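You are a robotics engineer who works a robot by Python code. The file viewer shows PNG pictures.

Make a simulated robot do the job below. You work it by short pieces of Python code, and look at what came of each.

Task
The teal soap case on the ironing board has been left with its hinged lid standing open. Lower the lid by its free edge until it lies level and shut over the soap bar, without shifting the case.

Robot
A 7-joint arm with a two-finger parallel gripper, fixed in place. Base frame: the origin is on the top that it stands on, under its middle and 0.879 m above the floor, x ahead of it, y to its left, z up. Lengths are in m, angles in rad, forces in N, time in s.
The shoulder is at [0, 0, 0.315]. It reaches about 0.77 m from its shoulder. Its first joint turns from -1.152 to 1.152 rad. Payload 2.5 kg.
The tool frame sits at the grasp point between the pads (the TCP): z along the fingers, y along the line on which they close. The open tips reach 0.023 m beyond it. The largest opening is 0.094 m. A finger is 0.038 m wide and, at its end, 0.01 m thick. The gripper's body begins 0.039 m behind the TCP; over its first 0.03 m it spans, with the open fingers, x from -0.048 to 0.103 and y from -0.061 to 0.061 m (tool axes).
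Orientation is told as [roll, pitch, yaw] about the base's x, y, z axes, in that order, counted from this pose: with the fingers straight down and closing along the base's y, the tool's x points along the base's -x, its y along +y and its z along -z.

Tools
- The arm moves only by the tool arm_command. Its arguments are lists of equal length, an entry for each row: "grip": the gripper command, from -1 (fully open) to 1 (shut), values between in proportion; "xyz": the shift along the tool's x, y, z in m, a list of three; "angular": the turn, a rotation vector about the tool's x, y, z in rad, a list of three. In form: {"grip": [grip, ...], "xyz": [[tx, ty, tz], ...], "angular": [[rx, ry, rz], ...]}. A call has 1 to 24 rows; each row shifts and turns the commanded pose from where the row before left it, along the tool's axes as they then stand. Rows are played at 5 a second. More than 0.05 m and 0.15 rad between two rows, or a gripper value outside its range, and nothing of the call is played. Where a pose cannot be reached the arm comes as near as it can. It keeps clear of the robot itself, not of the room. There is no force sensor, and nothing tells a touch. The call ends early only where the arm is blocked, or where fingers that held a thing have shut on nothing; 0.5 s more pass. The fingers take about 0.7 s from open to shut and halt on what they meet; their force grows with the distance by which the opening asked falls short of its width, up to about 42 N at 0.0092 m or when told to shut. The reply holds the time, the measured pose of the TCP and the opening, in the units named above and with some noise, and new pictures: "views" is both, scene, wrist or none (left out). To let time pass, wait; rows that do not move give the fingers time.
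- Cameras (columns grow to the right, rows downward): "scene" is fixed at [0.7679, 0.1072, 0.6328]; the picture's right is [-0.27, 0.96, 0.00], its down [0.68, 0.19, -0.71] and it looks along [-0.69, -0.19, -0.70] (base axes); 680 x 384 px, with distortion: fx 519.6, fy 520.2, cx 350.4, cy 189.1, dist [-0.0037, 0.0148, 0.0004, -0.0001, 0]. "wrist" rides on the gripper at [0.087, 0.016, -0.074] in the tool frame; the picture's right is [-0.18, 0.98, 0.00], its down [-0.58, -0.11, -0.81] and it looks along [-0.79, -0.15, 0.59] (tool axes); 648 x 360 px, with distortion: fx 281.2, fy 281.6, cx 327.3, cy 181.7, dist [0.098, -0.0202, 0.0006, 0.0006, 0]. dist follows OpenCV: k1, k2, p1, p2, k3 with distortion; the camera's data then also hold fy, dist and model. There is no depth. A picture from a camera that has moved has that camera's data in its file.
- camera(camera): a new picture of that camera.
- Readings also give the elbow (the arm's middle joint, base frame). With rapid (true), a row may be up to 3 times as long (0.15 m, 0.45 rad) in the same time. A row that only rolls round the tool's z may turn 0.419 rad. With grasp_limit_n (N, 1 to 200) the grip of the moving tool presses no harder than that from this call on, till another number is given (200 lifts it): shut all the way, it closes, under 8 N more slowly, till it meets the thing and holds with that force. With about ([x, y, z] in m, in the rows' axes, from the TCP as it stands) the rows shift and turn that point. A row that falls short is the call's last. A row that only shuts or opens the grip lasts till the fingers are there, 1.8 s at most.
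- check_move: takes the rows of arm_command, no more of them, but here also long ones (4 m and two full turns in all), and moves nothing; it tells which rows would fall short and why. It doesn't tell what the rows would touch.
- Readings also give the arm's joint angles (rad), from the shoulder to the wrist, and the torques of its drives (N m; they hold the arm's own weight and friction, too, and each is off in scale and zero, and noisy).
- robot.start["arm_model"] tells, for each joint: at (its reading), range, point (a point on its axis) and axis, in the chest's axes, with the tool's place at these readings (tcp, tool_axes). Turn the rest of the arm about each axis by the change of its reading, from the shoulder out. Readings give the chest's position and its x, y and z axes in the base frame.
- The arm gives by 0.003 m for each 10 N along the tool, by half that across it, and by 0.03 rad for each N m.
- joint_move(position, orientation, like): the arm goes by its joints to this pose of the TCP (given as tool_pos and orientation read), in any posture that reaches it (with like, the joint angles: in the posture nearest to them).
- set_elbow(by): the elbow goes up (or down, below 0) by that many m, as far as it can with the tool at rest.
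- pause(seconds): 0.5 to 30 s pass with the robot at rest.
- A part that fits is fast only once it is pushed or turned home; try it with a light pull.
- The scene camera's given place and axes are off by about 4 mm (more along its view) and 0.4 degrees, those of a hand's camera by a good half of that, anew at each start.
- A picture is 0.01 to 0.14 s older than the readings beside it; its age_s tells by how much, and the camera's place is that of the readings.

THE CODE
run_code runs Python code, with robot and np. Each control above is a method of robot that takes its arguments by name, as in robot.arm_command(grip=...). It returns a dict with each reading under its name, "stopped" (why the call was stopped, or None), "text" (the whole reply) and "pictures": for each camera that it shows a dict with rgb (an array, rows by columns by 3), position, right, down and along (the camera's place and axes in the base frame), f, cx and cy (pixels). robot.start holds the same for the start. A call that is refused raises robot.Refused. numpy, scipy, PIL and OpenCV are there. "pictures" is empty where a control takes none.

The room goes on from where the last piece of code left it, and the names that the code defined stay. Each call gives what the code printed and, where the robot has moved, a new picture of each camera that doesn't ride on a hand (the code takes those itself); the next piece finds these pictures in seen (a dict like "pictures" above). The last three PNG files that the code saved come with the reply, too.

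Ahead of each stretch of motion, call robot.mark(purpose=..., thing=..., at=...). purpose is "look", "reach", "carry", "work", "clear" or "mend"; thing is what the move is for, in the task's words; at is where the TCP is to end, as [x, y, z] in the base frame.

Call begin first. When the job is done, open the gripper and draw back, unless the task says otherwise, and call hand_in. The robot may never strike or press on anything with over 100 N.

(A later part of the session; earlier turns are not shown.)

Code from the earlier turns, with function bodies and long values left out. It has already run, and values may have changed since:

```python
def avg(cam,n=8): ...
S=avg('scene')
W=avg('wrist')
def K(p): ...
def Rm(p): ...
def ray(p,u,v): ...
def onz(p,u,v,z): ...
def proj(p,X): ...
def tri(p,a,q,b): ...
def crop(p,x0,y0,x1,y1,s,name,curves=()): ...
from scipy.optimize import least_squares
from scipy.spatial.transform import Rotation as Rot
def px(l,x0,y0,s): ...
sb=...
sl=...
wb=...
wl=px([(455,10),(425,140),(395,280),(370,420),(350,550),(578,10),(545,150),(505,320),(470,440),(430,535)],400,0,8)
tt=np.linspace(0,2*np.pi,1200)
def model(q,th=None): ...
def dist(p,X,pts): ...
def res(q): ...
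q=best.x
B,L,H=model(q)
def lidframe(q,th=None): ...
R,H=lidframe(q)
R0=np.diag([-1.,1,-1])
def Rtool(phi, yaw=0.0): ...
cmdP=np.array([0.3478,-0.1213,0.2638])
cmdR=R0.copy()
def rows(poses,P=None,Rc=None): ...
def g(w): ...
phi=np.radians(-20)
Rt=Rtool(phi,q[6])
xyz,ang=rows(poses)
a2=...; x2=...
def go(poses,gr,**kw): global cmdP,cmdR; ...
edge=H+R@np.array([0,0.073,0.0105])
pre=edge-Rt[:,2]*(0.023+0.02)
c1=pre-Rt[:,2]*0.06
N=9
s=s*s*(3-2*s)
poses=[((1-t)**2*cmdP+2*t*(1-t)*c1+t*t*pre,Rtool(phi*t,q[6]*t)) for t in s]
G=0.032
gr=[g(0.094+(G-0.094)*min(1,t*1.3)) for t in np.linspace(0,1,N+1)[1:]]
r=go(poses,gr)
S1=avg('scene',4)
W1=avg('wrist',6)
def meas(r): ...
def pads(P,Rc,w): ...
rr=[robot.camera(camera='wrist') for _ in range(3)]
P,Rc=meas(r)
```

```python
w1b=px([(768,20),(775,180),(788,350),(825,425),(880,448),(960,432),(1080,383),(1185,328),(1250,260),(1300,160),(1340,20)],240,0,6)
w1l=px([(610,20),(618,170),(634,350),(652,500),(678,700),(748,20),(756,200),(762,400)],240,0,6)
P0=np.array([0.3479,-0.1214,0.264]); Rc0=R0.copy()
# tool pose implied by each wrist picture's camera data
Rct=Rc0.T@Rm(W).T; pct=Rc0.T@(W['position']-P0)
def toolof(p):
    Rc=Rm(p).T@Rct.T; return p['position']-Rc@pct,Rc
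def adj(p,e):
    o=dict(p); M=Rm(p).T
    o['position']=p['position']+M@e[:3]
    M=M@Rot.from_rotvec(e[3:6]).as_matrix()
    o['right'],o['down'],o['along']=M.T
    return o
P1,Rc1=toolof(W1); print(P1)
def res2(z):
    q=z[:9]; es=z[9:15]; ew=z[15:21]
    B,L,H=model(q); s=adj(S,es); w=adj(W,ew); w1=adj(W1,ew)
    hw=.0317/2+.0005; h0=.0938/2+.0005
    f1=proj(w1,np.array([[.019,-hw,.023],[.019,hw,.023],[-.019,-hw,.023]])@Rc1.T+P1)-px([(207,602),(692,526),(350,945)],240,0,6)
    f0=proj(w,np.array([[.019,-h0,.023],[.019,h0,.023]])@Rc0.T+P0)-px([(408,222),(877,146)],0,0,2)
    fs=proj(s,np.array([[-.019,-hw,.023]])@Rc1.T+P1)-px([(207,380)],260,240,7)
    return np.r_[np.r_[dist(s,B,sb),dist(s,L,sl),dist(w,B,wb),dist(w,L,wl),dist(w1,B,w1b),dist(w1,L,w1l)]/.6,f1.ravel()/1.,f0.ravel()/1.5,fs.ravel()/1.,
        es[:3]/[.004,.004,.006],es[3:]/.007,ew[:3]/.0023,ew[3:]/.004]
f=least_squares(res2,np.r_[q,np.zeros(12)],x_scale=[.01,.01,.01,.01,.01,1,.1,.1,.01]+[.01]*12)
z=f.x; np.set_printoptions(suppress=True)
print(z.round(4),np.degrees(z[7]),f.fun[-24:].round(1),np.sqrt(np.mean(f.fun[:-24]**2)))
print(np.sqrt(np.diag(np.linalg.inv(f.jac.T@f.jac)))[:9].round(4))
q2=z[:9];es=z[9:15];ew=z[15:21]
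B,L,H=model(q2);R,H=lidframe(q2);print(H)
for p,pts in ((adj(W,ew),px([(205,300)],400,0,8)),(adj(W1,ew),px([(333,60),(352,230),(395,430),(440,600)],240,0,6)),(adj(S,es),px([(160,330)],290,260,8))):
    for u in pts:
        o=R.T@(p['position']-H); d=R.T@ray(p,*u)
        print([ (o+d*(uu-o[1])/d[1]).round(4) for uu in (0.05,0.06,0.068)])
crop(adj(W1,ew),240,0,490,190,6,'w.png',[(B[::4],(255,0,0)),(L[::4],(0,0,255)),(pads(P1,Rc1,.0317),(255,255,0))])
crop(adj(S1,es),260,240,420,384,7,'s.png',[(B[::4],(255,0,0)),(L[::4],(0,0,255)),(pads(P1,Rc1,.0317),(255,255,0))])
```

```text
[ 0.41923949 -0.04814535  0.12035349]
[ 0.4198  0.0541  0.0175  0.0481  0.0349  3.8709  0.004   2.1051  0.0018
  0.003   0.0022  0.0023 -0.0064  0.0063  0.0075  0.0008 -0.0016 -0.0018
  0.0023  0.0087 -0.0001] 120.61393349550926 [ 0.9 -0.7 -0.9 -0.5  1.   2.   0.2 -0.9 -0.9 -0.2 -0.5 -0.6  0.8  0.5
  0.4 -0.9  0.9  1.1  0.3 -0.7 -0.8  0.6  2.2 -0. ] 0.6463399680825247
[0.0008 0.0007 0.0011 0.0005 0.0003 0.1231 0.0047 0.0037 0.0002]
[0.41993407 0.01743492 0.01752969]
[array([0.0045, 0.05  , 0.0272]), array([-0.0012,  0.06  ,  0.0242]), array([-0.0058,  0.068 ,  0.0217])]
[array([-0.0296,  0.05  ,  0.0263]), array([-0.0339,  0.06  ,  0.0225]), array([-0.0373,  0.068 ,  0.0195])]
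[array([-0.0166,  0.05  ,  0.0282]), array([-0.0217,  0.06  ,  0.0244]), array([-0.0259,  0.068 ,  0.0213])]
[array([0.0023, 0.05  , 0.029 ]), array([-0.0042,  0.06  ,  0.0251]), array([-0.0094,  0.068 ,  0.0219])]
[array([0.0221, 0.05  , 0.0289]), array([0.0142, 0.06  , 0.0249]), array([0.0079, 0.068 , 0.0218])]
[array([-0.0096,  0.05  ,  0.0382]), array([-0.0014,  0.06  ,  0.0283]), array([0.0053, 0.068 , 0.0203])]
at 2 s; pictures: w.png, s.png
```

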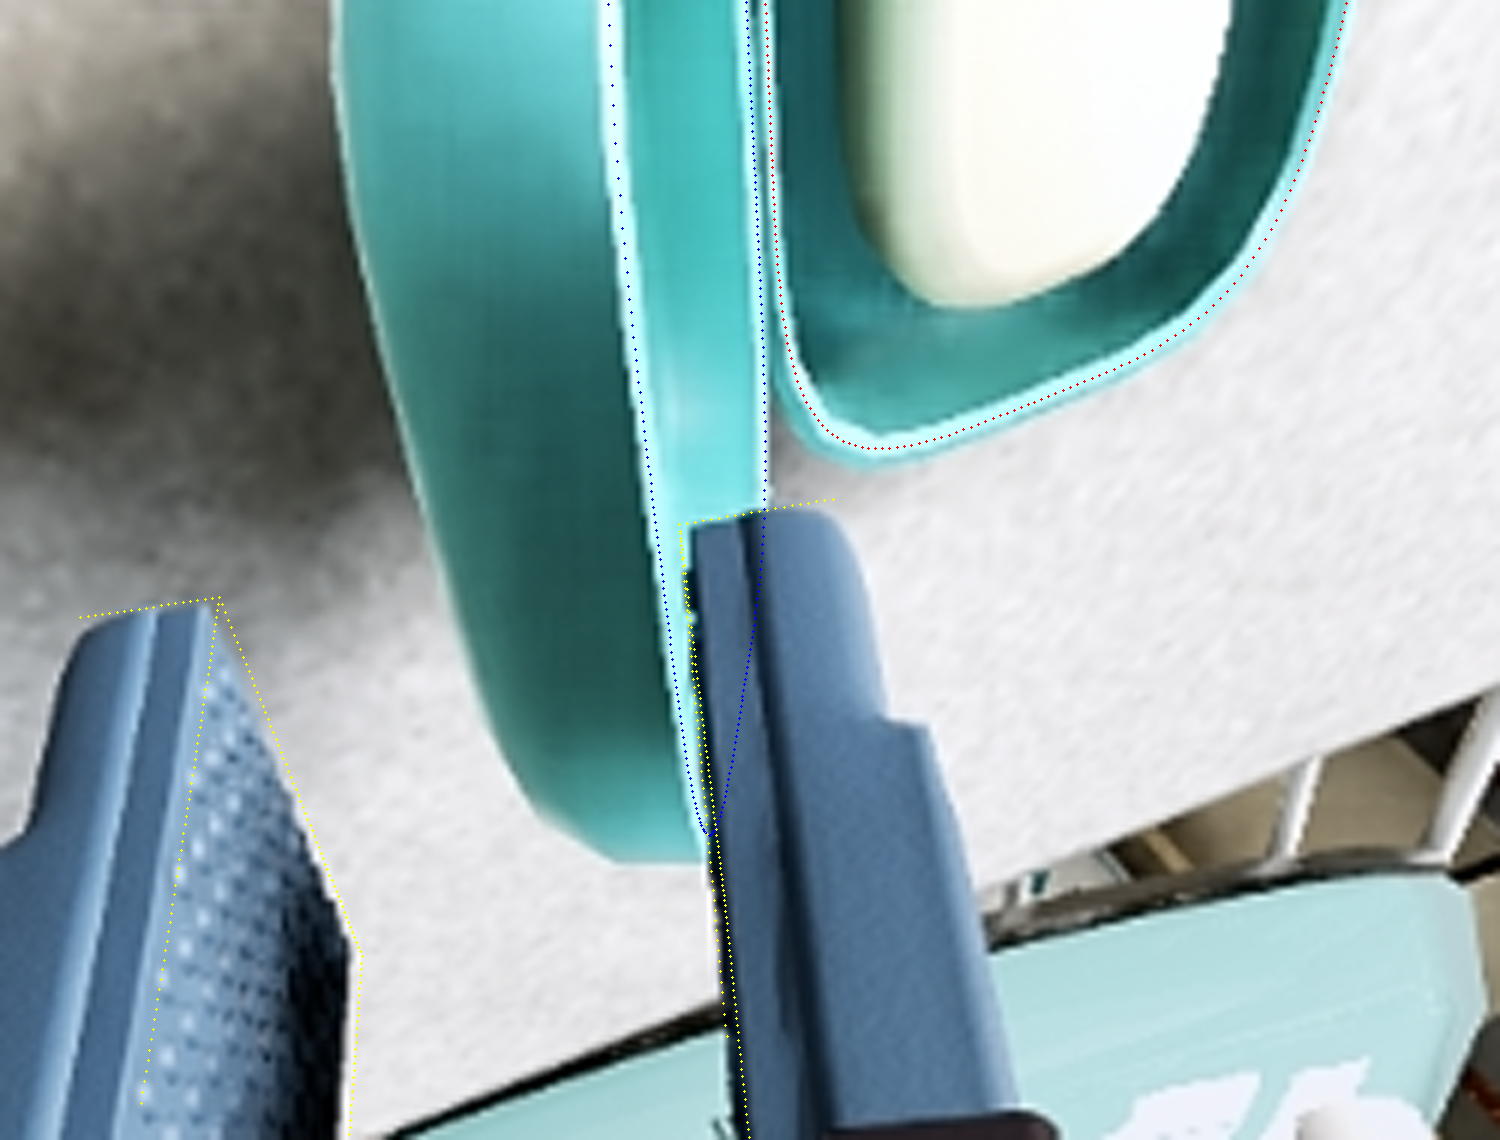

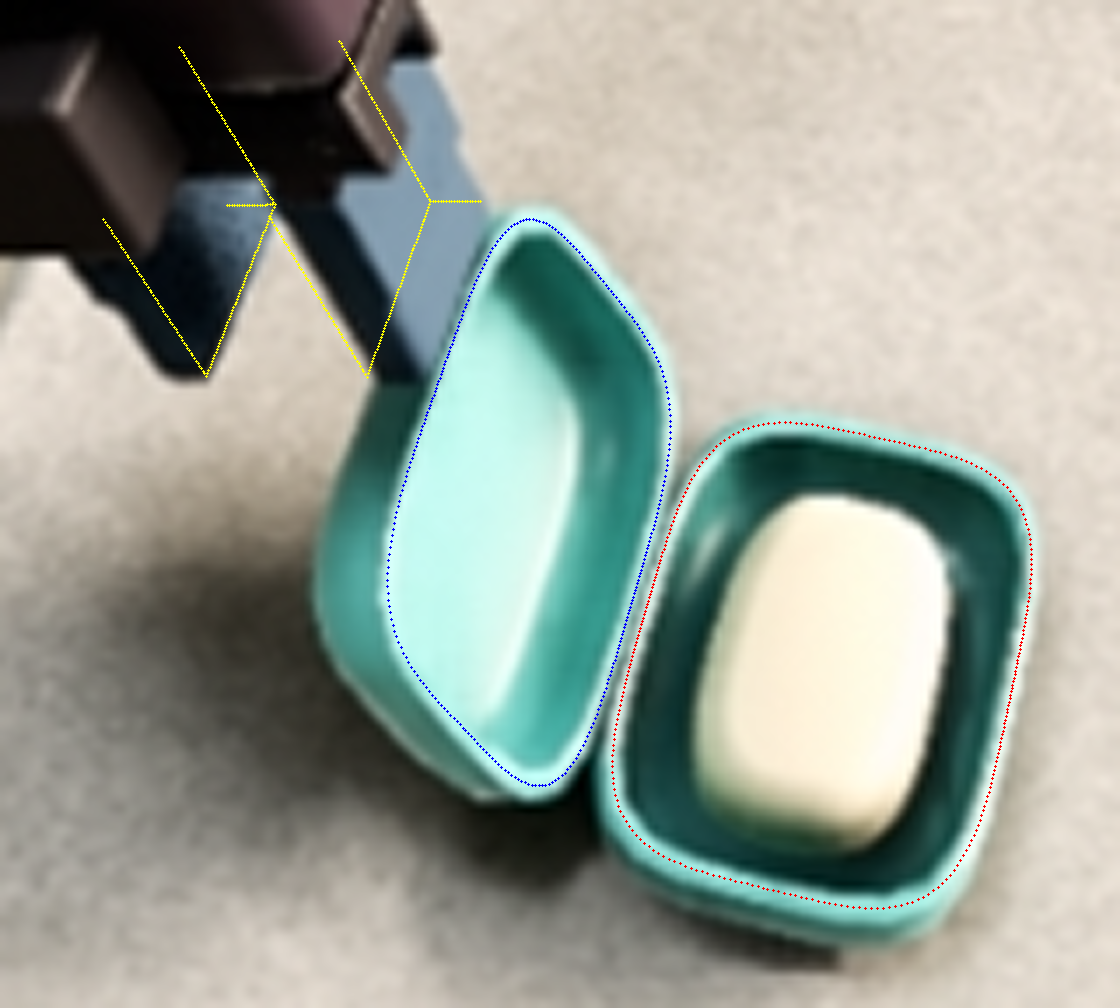

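```python
for i in range(5):
    p=robot.camera(camera='wrist')['pictures']['wrist']; print(p['position'],p['along'],p['right'])
print(W1['position'],W['position'],pct,Rct)
print('pred from cmd',cmdP+cmdR@pct,(cmdR@Rct)[:,2],'from meas',P+Rc@pct,(Rc@Rct)[:,2])
crop(adj(S,es),175,70,325,180,8,'s.png',[(pads(P0,Rc0,.0938),(255,255,0))])
crop(adj(W,ew),100,40,560,260,3,'w.png',[(pads(P0,Rc0,.0938),(255,255,0))])
```

```text
[ 0.3329 -0.0588  0.1954] [ 0.7944  0.0688 -0.6035] [0.1732 0.9266 0.3337]
[ 0.3329 -0.0588  0.1954] [ 0.7944  0.0688 -0.6035] [0.1732 0.9266 0.3337]
[ 0.3329 -0.0588  0.1954] [ 0.7944  0.0688 -0.6035] [0.1732 0.9266 0.3337]
[ 0.3329 -0.0588  0.1954] [ 0.7944  0.0688 -0.6035] [0.1732 0.9266 0.3337]
[ 0.3329 -0.0588  0.1954] [ 0.7944  0.0688 -0.6035] [0.1732 0.9266 0.3337]
[ 0.3329 -0.0588  0.1954] [ 0.2618 -0.1051  0.3383] [ 0.0861  0.0163 -0.0743] [[-0.1843 -0.5816 -0.7923]
 [ 0.9828 -0.1097 -0.1481]
 [-0.0008 -0.806   0.5919]]
pred from cmd [ 0.33317644 -0.06043933  0.19804977] [ 0.79178754  0.06939228 -0.60685725] from meas [ 0.33446134 -0.05916119  0.19717191] [ 0.79280258  0.06892302 -0.60558418]
at 2 s; pictures: s.png, w.png
```

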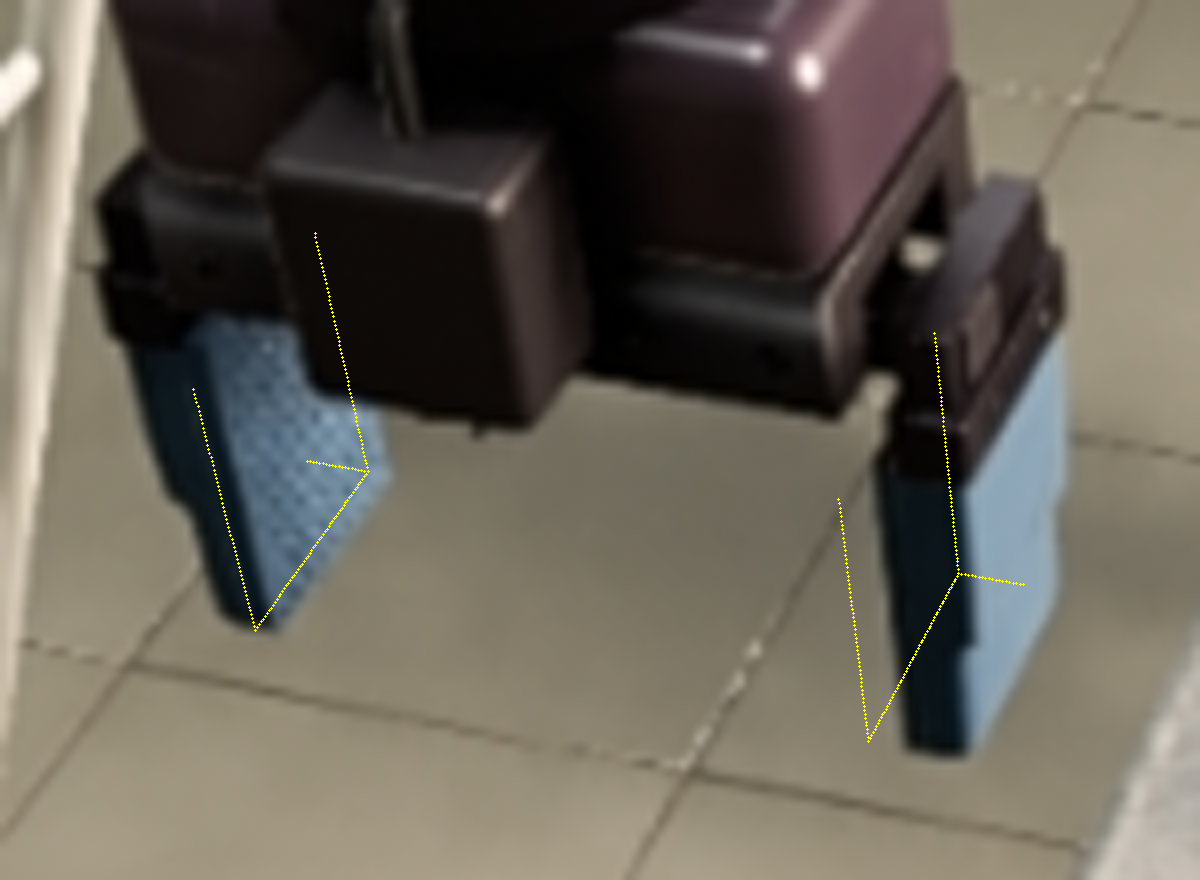

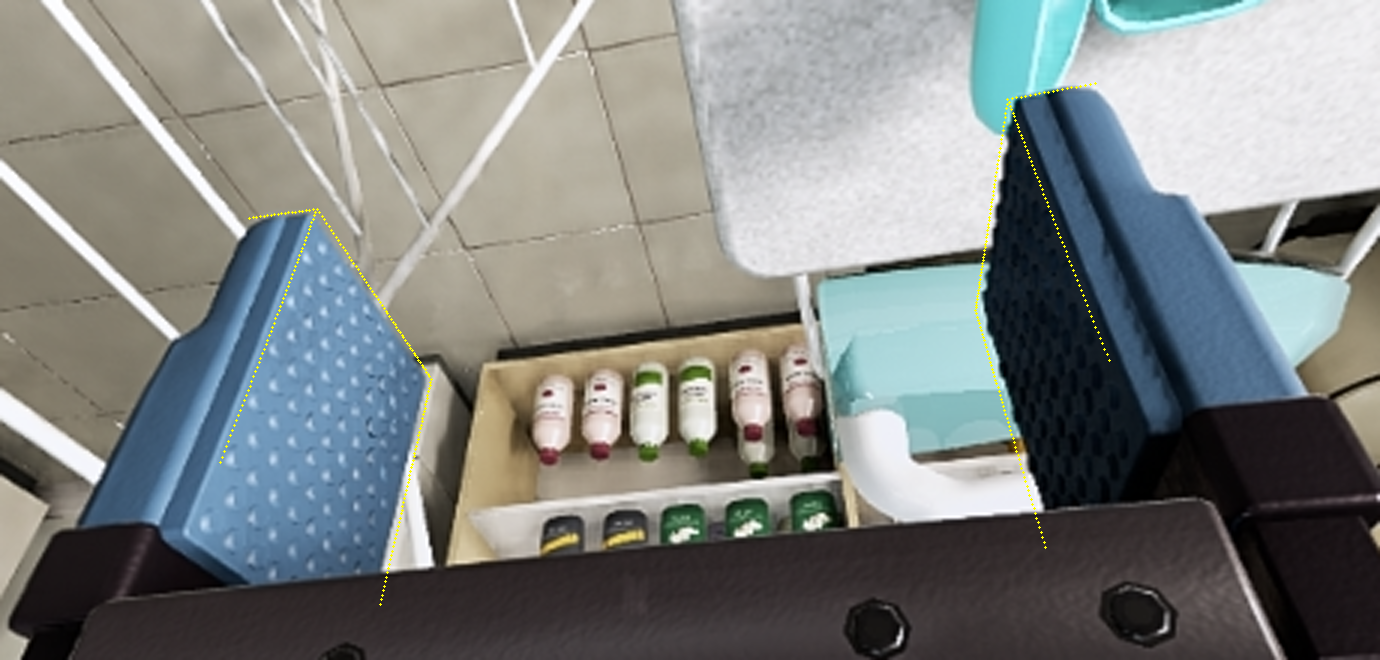

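```python
pct=np.array([0.0867,0.0162,-0.0742])
def wcam(P,Rc,ew):
    o=dict(W); o['position']=P+Rc@pct; o['right'],o['down'],o['along']=(Rc@Rct).T
    return adj(o,ew)
def pert(P,Rc,e): return P+e[:3],Rot.from_rotvec(e[3:]).as_matrix()@Rc
P1,Rc1=toolof(W1); P1=(P1+P)/2
P0=(np.array([0.3479,-0.1214,0.264])+toolof(W)[0])/2
def res3(z):
    q=z[:9]; es=z[9:15]; ew=z[15:21]; e0=z[21:27]; e1=z[27:33]
    p0,r0=pert(P0,Rc0,e0); p1,r1=pert(P1,Rc1,e1)
    B,L,H=model(q); s=adj(S,es); w=wcam(p0,r0,ew); w1=wcam(p1,r1,ew)
    hw=.0317/2+.0008; h0=.0938/2+.0008
    f1=proj(w1,np.array([[.019,-hw,.023],[.019,hw,.023],[-.019,-hw,.023]])@r1.T+p1)-px([(207,602),(692,526),(350,945)],240,0,6)
    f0=proj(w,np.array([[.019,-h0,.023],[.019,h0,.023],[-.019,-h0,.023]])@r0.T+p0)-px([(311,212),(1016,99),(426,375)],100,40,3)
    fs=proj(s,np.array([[-.019,-hw,.023],[-.019,hw,.023]])@r1.T+p1)-px([(207,380),(378,380)],260,240,7)
    fs0=proj(s,np.array([[-.019,-h0,.023],[.019,-h0,.023],[-.019,h0,.023]])@r0.T+p0)-px([(279,634),(393,477),(907,752)],175,70,8)
    return np.r_[np.r_[dist(s,B,sb),dist(s,L,sl),dist(w,B,wb),dist(w,L,wl),dist(w1,B,w1b),dist(w1,L,w1l)]/.6,f1.ravel()/1.,f0.ravel()/1.,fs.ravel()/.7,fs0.ravel()/.7,
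        es[:3]/[.004,.004,.006],es[3:]/.007,ew[:3]/.0023,ew[3:]/.004,e0[:3]/.0007,e0[3:]/.002,e1[:3]/.001,e1[3:]/.002]
f=least_squares(res3,np.r_[z[:21],np.zeros(12)],x_scale=[.01,.01,.01,.01,.01,1,.1,.1,.01]+[.01]*24)
z=f.x
print(z.round(4),np.degrees(z[7]),f.fun[-46:].round(1),np.sqrt(np.mean(f.fun[:-46]**2)))
print(np.sqrt(np.diag(np.linalg.inv(f.jac.T@f.jac)))[:9].round(4))
q2=z[:9];es=z[9:15];ew=z[15:21]
B,L,H=model(q2);R,H=lidframe(q2);print(H)
w0=wcam(*pert(P0,Rc0,z[21:27]),ew); w1=wcam(*pert(P1,Rc1,z[27:33]),ew)
for p,pts in ((w0,px([(205,300)],400,0,8)),(w1,px([(395,430),(440,600)],240,0,6)),(adj(S,es),px([(160,330)],290,260,8))):
    for u in pts:
        o=R.T@(p['position']-H); d=R.T@ray(p,*u)
        print([ (o+d*(uu-o[1])/d[1]).round(4) for uu in (0.05,0.06,0.068)])
# lid outer contours at several depths
def ring(w,inset):
    a,b,n=q2[3]+.0016-inset,q2[4]+.0016-inset,q2[5]
    r=(np.abs(np.cos(tt)/a)**n+np.abs(np.sin(tt)/b)**n)**(-1/n)
    return np.c_[r*np.cos(tt),r*np.sin(tt)+q2[4]+q2[8],w+0*tt][::4]@R.T+H
cv=[(ring(0,0),(255,0,0)),(ring(.021,.005),(0,0,255)),(ring(.015,.001),(255,0,255))]
w1['rgb']=W1['rgb']
crop(w1,240,0,490,190,6,'w.png',cv); crop(adj(S,es),290,260,420,384,8,'s.png',cv)
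```

```text
[ 0.4207  0.0525  0.0203  0.0481  0.0348  3.8772  0.0056  2.1019  0.0018
  0.0007  0.0017  0.0002 -0.0049  0.0054  0.0008  0.0013 -0.0019 -0.0017
 -0.0044  0.006   0.0006 -0.0001  0.0003 -0.0003 -0.0002 -0.0007 -0.0005
  0.0001 -0.0007  0.0006  0.0011 -0.0004  0.0011] 120.42821738339815 [ 0.3 -0.6 -0.2 -0.7  0.7  1.6  0.4 -0.8 -0.5 -0.6  0.7  0.9  0.2 -0.4
 -0.3 -0.1 -0.2 -0.  -0.4 -0.1 -1.4 -0.2  0.2  0.4  0.  -0.7  0.8  0.1
  0.5 -0.8 -0.7 -1.1  1.5  0.2 -0.1  0.4 -0.4 -0.1 -0.4 -0.3  0.1 -0.7
  0.6  0.6 -0.2  0.5] 0.732159938942089
[0.001  0.001  0.0014 0.0004 0.0002 0.1231 0.0047 0.0043 0.0002]
[0.42092902 0.01586613 0.02032034]
[array([0.0037, 0.05  , 0.0267]), array([-0.0022,  0.06  ,  0.0237]), array([-0.0069,  0.068 ,  0.0213])]
[array([0.0017, 0.05  , 0.0287]), array([-0.0049,  0.06  ,  0.0248]), array([-0.0102,  0.068 ,  0.0216])]
[array([0.0214, 0.05  , 0.0287]), array([0.0134, 0.06  , 0.0247]), array([0.007 , 0.068 , 0.0216])]
[array([-0.0091,  0.05  ,  0.0382]), array([-0.0008,  0.06  ,  0.0284]), array([0.0058, 0.068 , 0.0205])]
at 2 s; pictures: w.png, s.png
```

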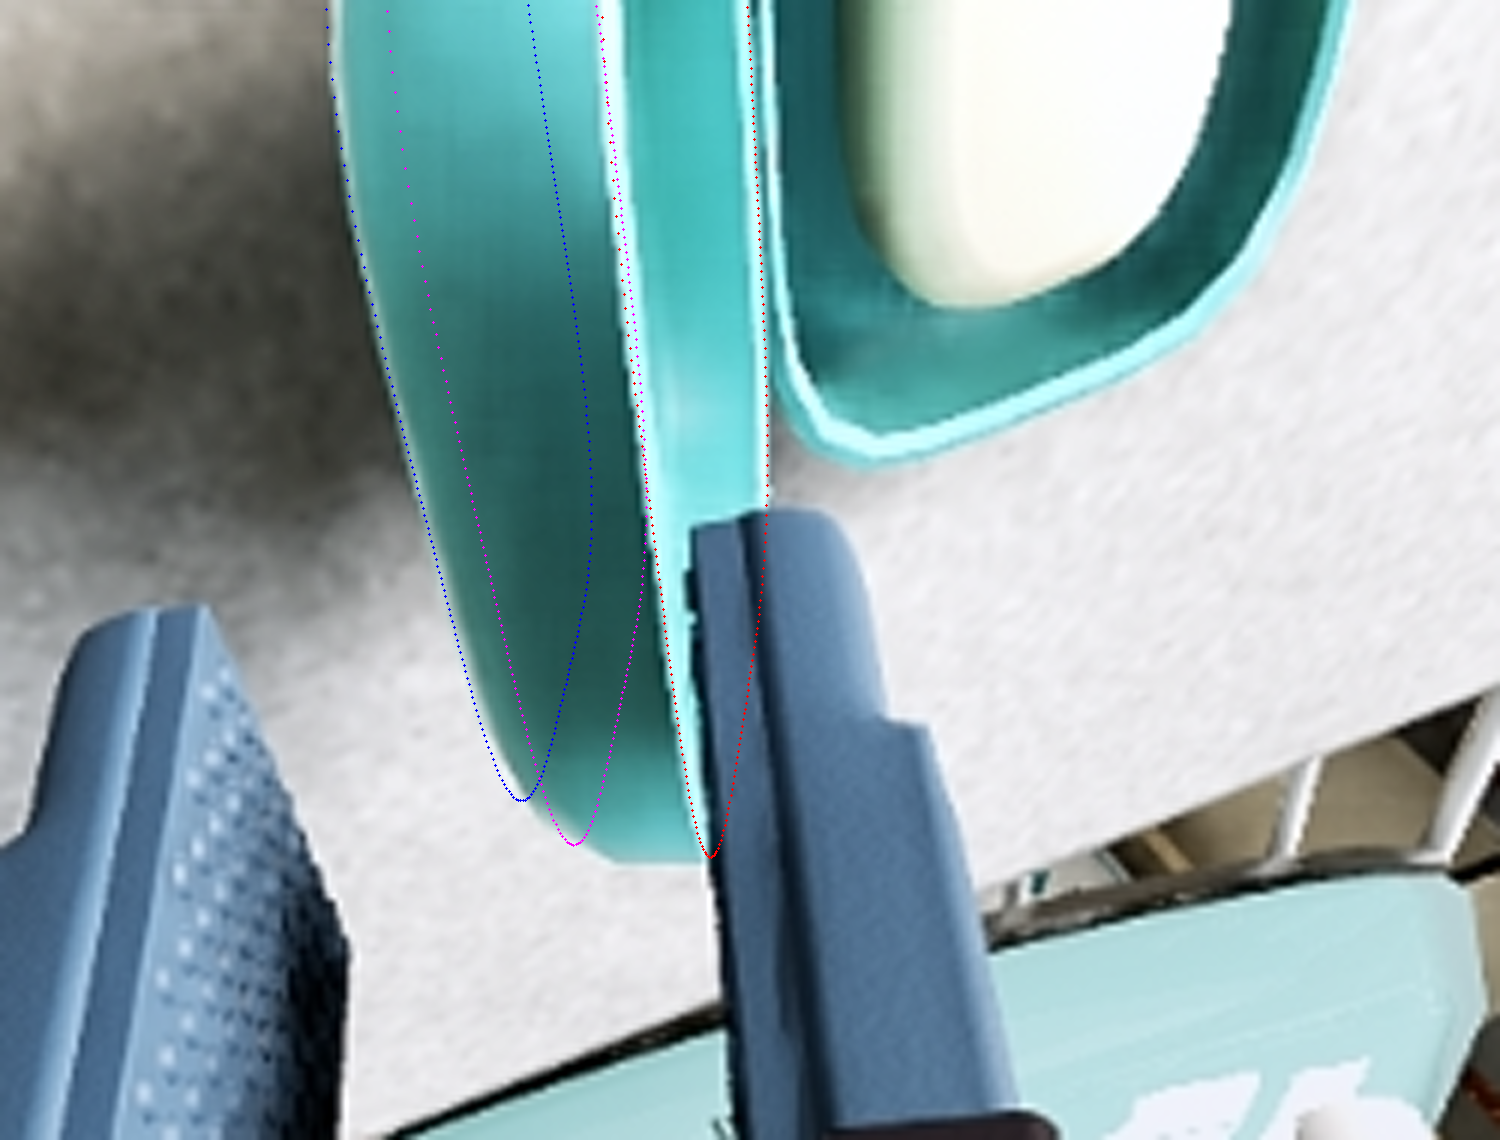

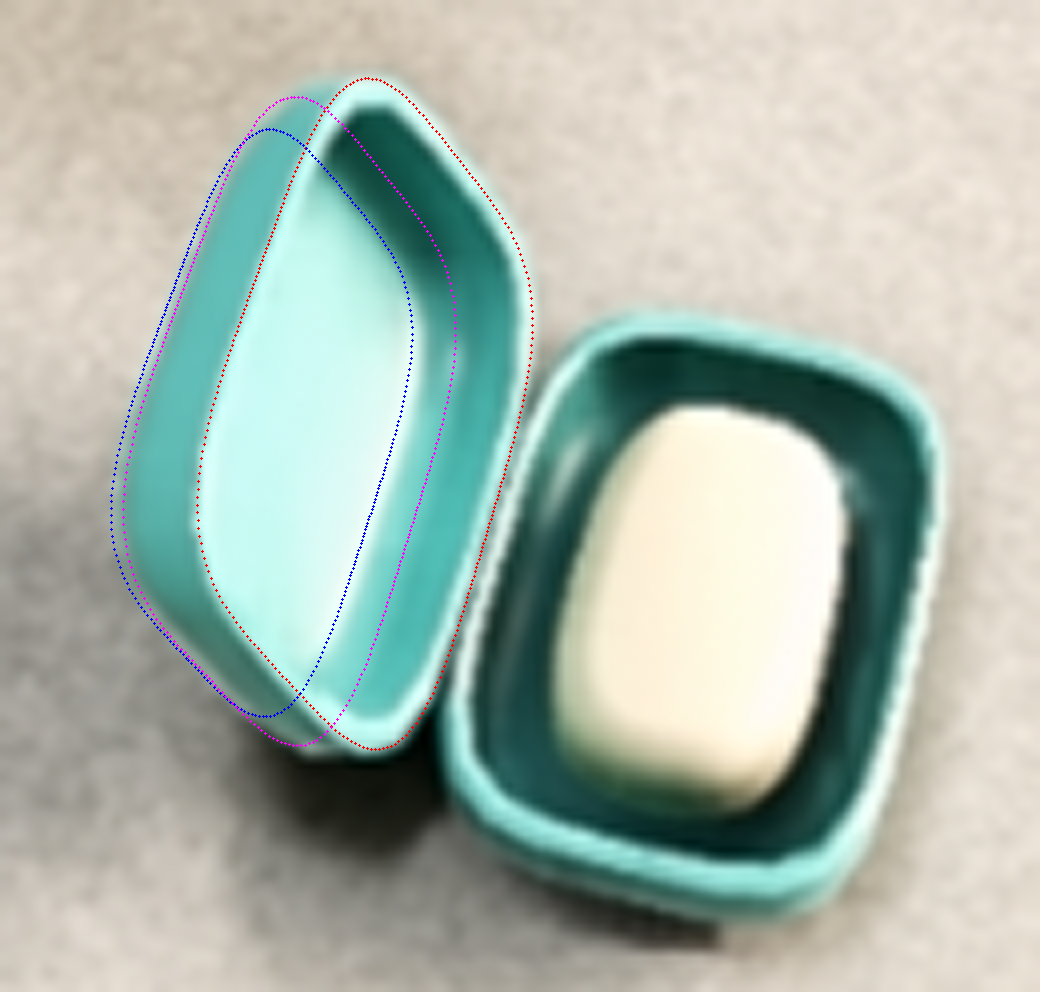

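```python
yaw=q2[6]
def pose(th,phi,uc,wc,G=0.032):
    # outer fingertip's inner edge at (uc,wc) of the lid's frame
    Rl,_=lidframe(q2,np.radians(th)); Rt=Rtool(np.radians(phi),yaw)
    C=H+Rl@np.array([0,uc,wc])
    return C+Rt[:,1]*G/2-Rt[:,2]*.023,Rt
print('tips now',R.T@(cmdP+cmdR[:,2]*.023-H))
pg,Rg=pose(120.4,-20,0.060,0.0265)
print(pg, 'tips then',R.T@(pg+Rg[:,2]*.023-H))
d=pg-cmdP; ax=Rg[:,2]; da=ax*(d@ax); dl=d-da
poses=[(cmdP+da*a+dl*b,Rg) for a,b in ((.2,.6),(.55,1),(.85,1),(1,1))]
robot.mark(purpose='reach',thing="free edge of the soap case's lid",at=pg.tolist())
r=go(poses,[g(G)]*4)
def look(th,n=4):
    global Sn,Wn
    Sn=adj(avg('scene',n),es);Wn=adj(avg('wrist',n),ew)
    B,L,_=model(q2,np.radians(th))
    cv=[(B[::6],(255,0,0)),(L[::6],(0,0,255))]
    crop(Wn,160,0,500,240,4,'w.png',cv); crop(Sn,280,244,450,384,7,'s.png',cv)
look(120.4)
```

```text
tips now [-0.00211781  0.09881064  0.00884276]
[ 0.42118764 -0.03018316  0.08574652] tips then [-0.          0.05711699  0.01073473]
t: 3.4
tool_pos: [0.4229, -0.0306, 0.0841]
orientation: [0.344, -0.002, 0.011]
gripper_width: 0.0317
joint angles: [0.361, 0.894, 0.204, 1.702, 0.293, 0.658, -0.478]
joint torques: [0.73, -7.98, 0.75, -2.1, 0.1, 0.31, -0.02]
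elbow: [0.2372, -0.0824, 0.485]
joints allow a turn about the tool's z of: [4.014, -3.491]
chest position: [-0.0009, 0.0007, 0.3157]
chest axes: [[1.0, 0.0, 0.0], [0.0, 1.0, 0.0], [0.0, 0.0, 1.0]]
cmd [ 0.4212 -0.0302  0.0857] stopped None
at 3 s; pictures: scene, w.png, s.png
```

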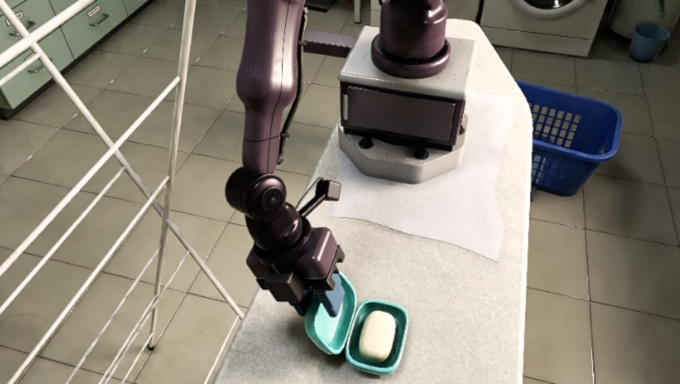

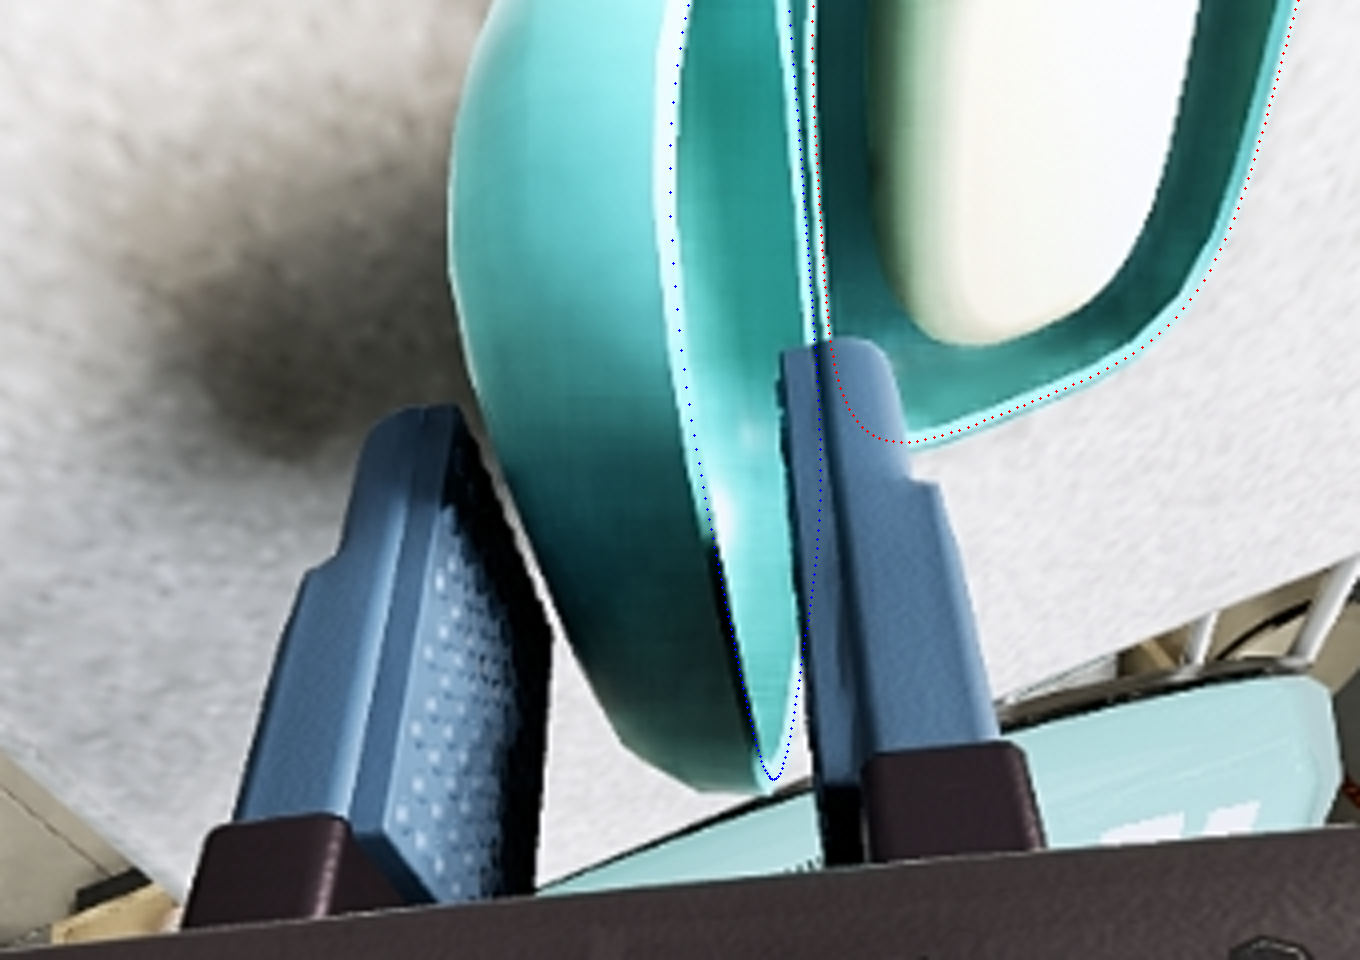

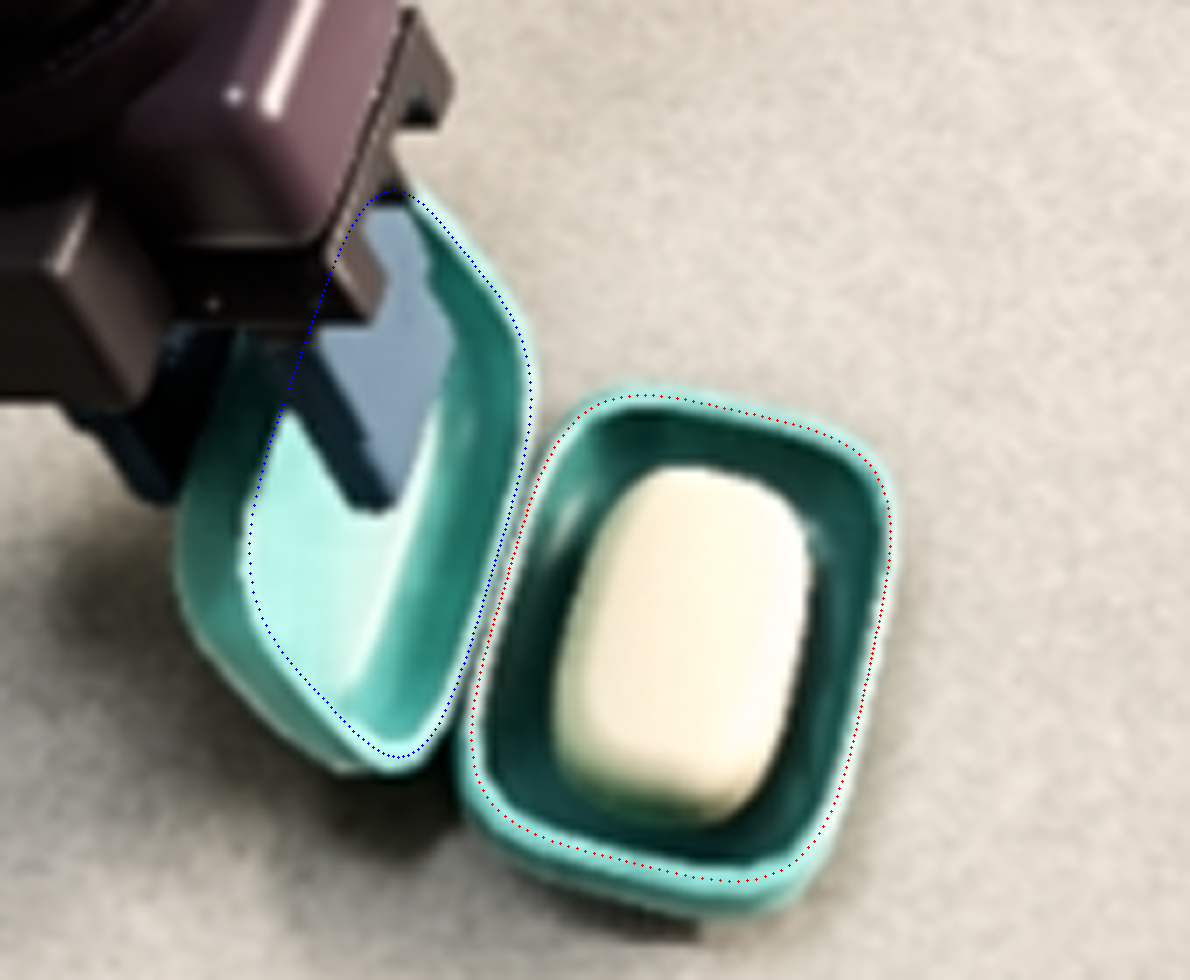

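```python
N=15
v=np.r_[.35,.7,np.ones(N-4),.75,.4]; s=np.cumsum(v)/v.sum()
poses=[pose(120.4+(45-120.4)*t,-20+50*t,0.060-0.001*t,0.0265-0.003*min(1,t*5)) for t in s]
xyz,ang=rows(poses); print(robot.check_move(grip=[g(G)]*N,xyz=xyz,angular=ang)['text'])
robot.mark(purpose='work',thing="lid of the teal soap case",at=poses[-1][0].tolist())
r=go(poses,[g(G)]*N)
look(45)
```

```text
every row is in reach
t: 6.7
tool_pos: [0.4214, 0.0671, 0.0915]
orientation: [-0.526, -0.003, 0.005]
gripper_width: 0.0317
joint angles: [-0.679, 0.995, -0.461, 1.618, -0.148, 0.787, 0.487]
joint torques: [0.54, -8.25, -2.26, -1.83, -0.28, 0.39, 0.02]
elbow: [0.2131, 0.1558, 0.4567]
joints allow a turn about the tool's z of: [3.142, -4.014]
chest position: [-0.0009, 0.0007, 0.3157]
chest axes: [[1.0, 0.0, 0.0], [0.0, 1.0, 0.0], [0.0, 0.0, 1.0]]
cmd [0.4206 0.0663 0.0906] stopped None
at 7 s; pictures: scene, w.png, s.png
```

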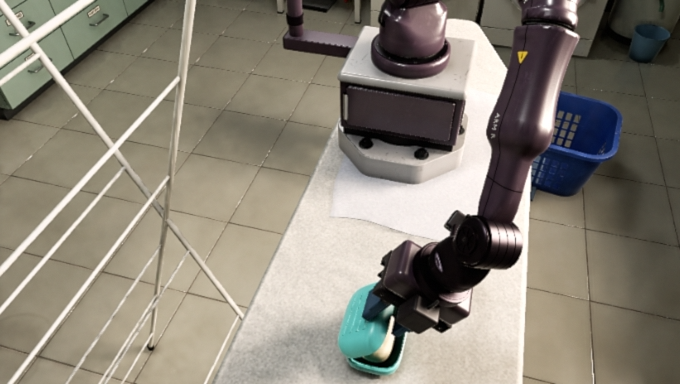

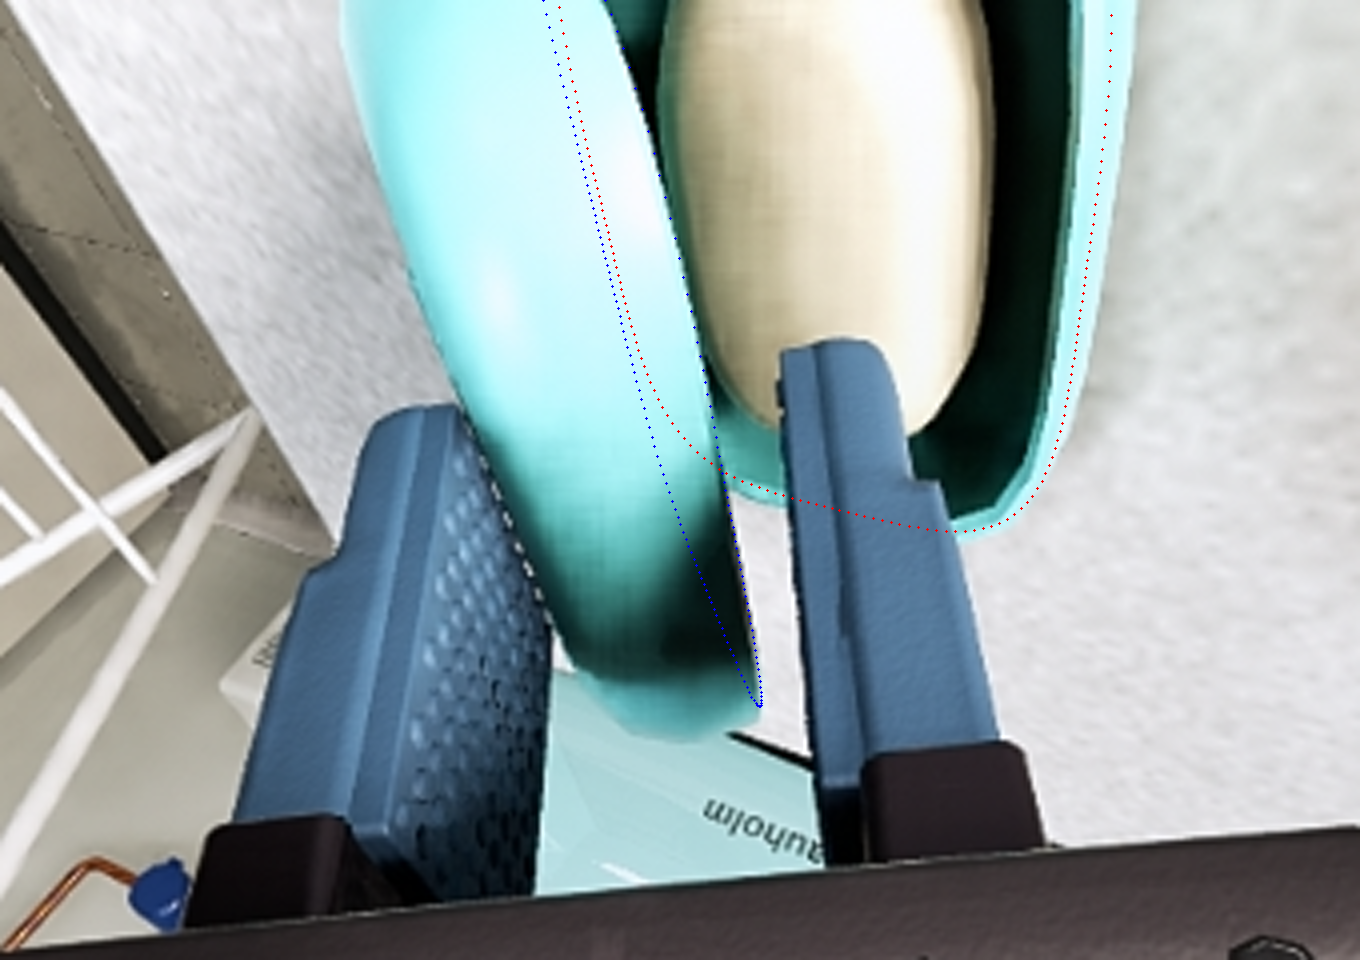

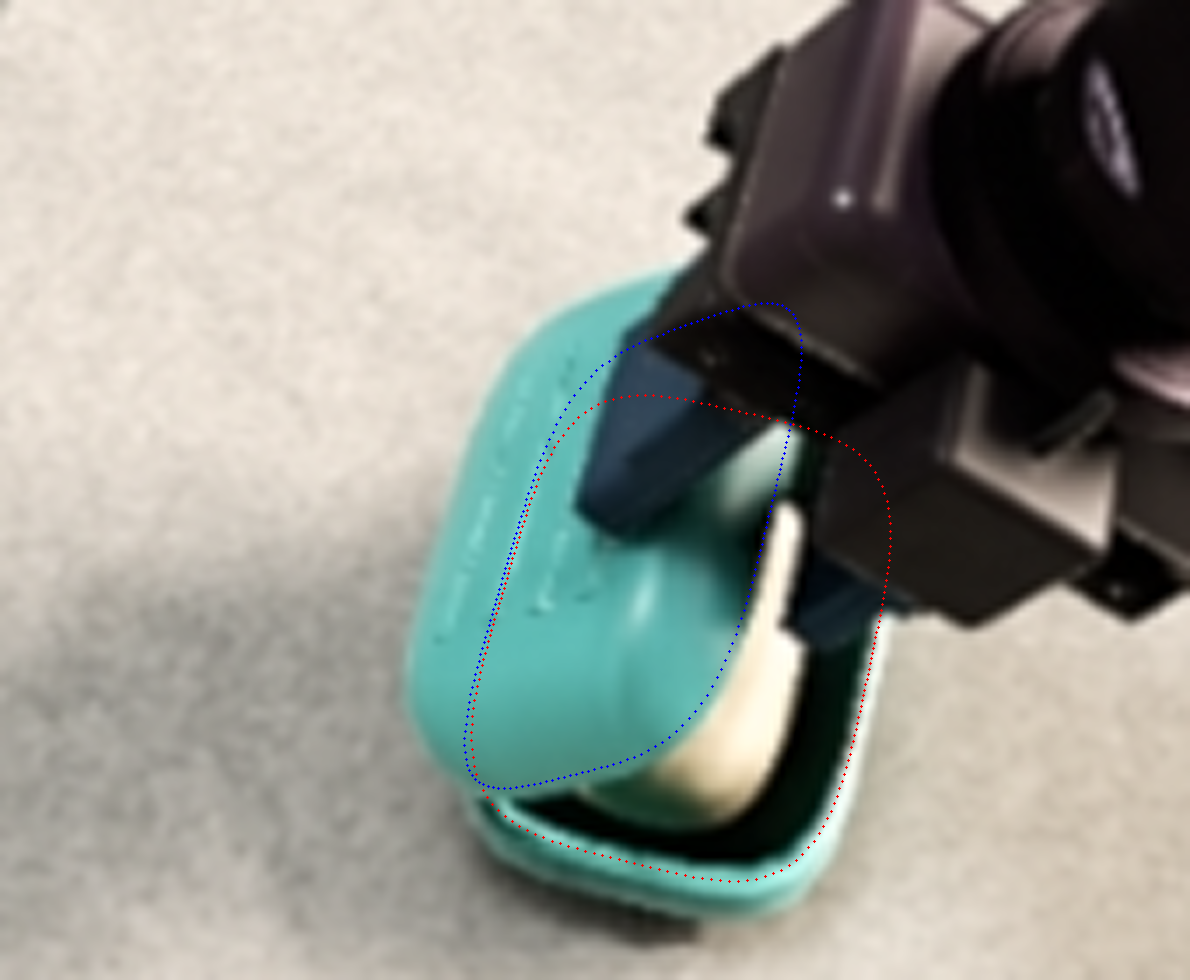

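```python
N=11
v=np.r_[.4,.8,np.ones(N-5),.8,.55,.3]; s=np.cumsum(v)/v.sum()
poses=[pose(45*(1-t),30+10*np.sin(min(1,t*1.4)*np.pi/2),0.059-0.001*t,0.0235) for t in s]
poses.append((poses[-1][0]+[0,0,-0.001],poses[-1][1]))
xyz,ang=rows(poses); print(robot.check_move(grip=[g(G)]*len(poses),xyz=xyz,angular=ang)['text'])
robot.mark(purpose='work',thing="lid of the teal soap case",at=poses[-1][0].tolist())
r=go(poses,[g(G)]*len(poses))
look(0)
crop(Wn,220,0,480,220,5,'w2.png')
```

```text
every row is in reach
t: 9.3
tool_pos: [0.4212, 0.1003, 0.0512]
orientation: [-0.698, -0.001, 0.003]
gripper_width: 0.0322
joint angles: [-0.792, 1.206, -0.492, 1.433, -0.173, 0.93, 0.642]
joint torques: [0.41, -7.65, -1.86, -1.97, -0.14, -0.16, -0.01]
elbow: [0.2128, 0.1952, 0.3998]
joints allow a turn about the tool's z of: [2.793, -4.189]
chest position: [-0.0009, 0.0007, 0.3157]
chest axes: [[1.0, 0.0, 0.0], [0.0, 1.0, 0.0], [0.0, 0.0, 1.0]]
cmd [0.4205 0.1009 0.0502] stopped None
at 9 s; pictures: scene, w.png, s.png, w2.png
```

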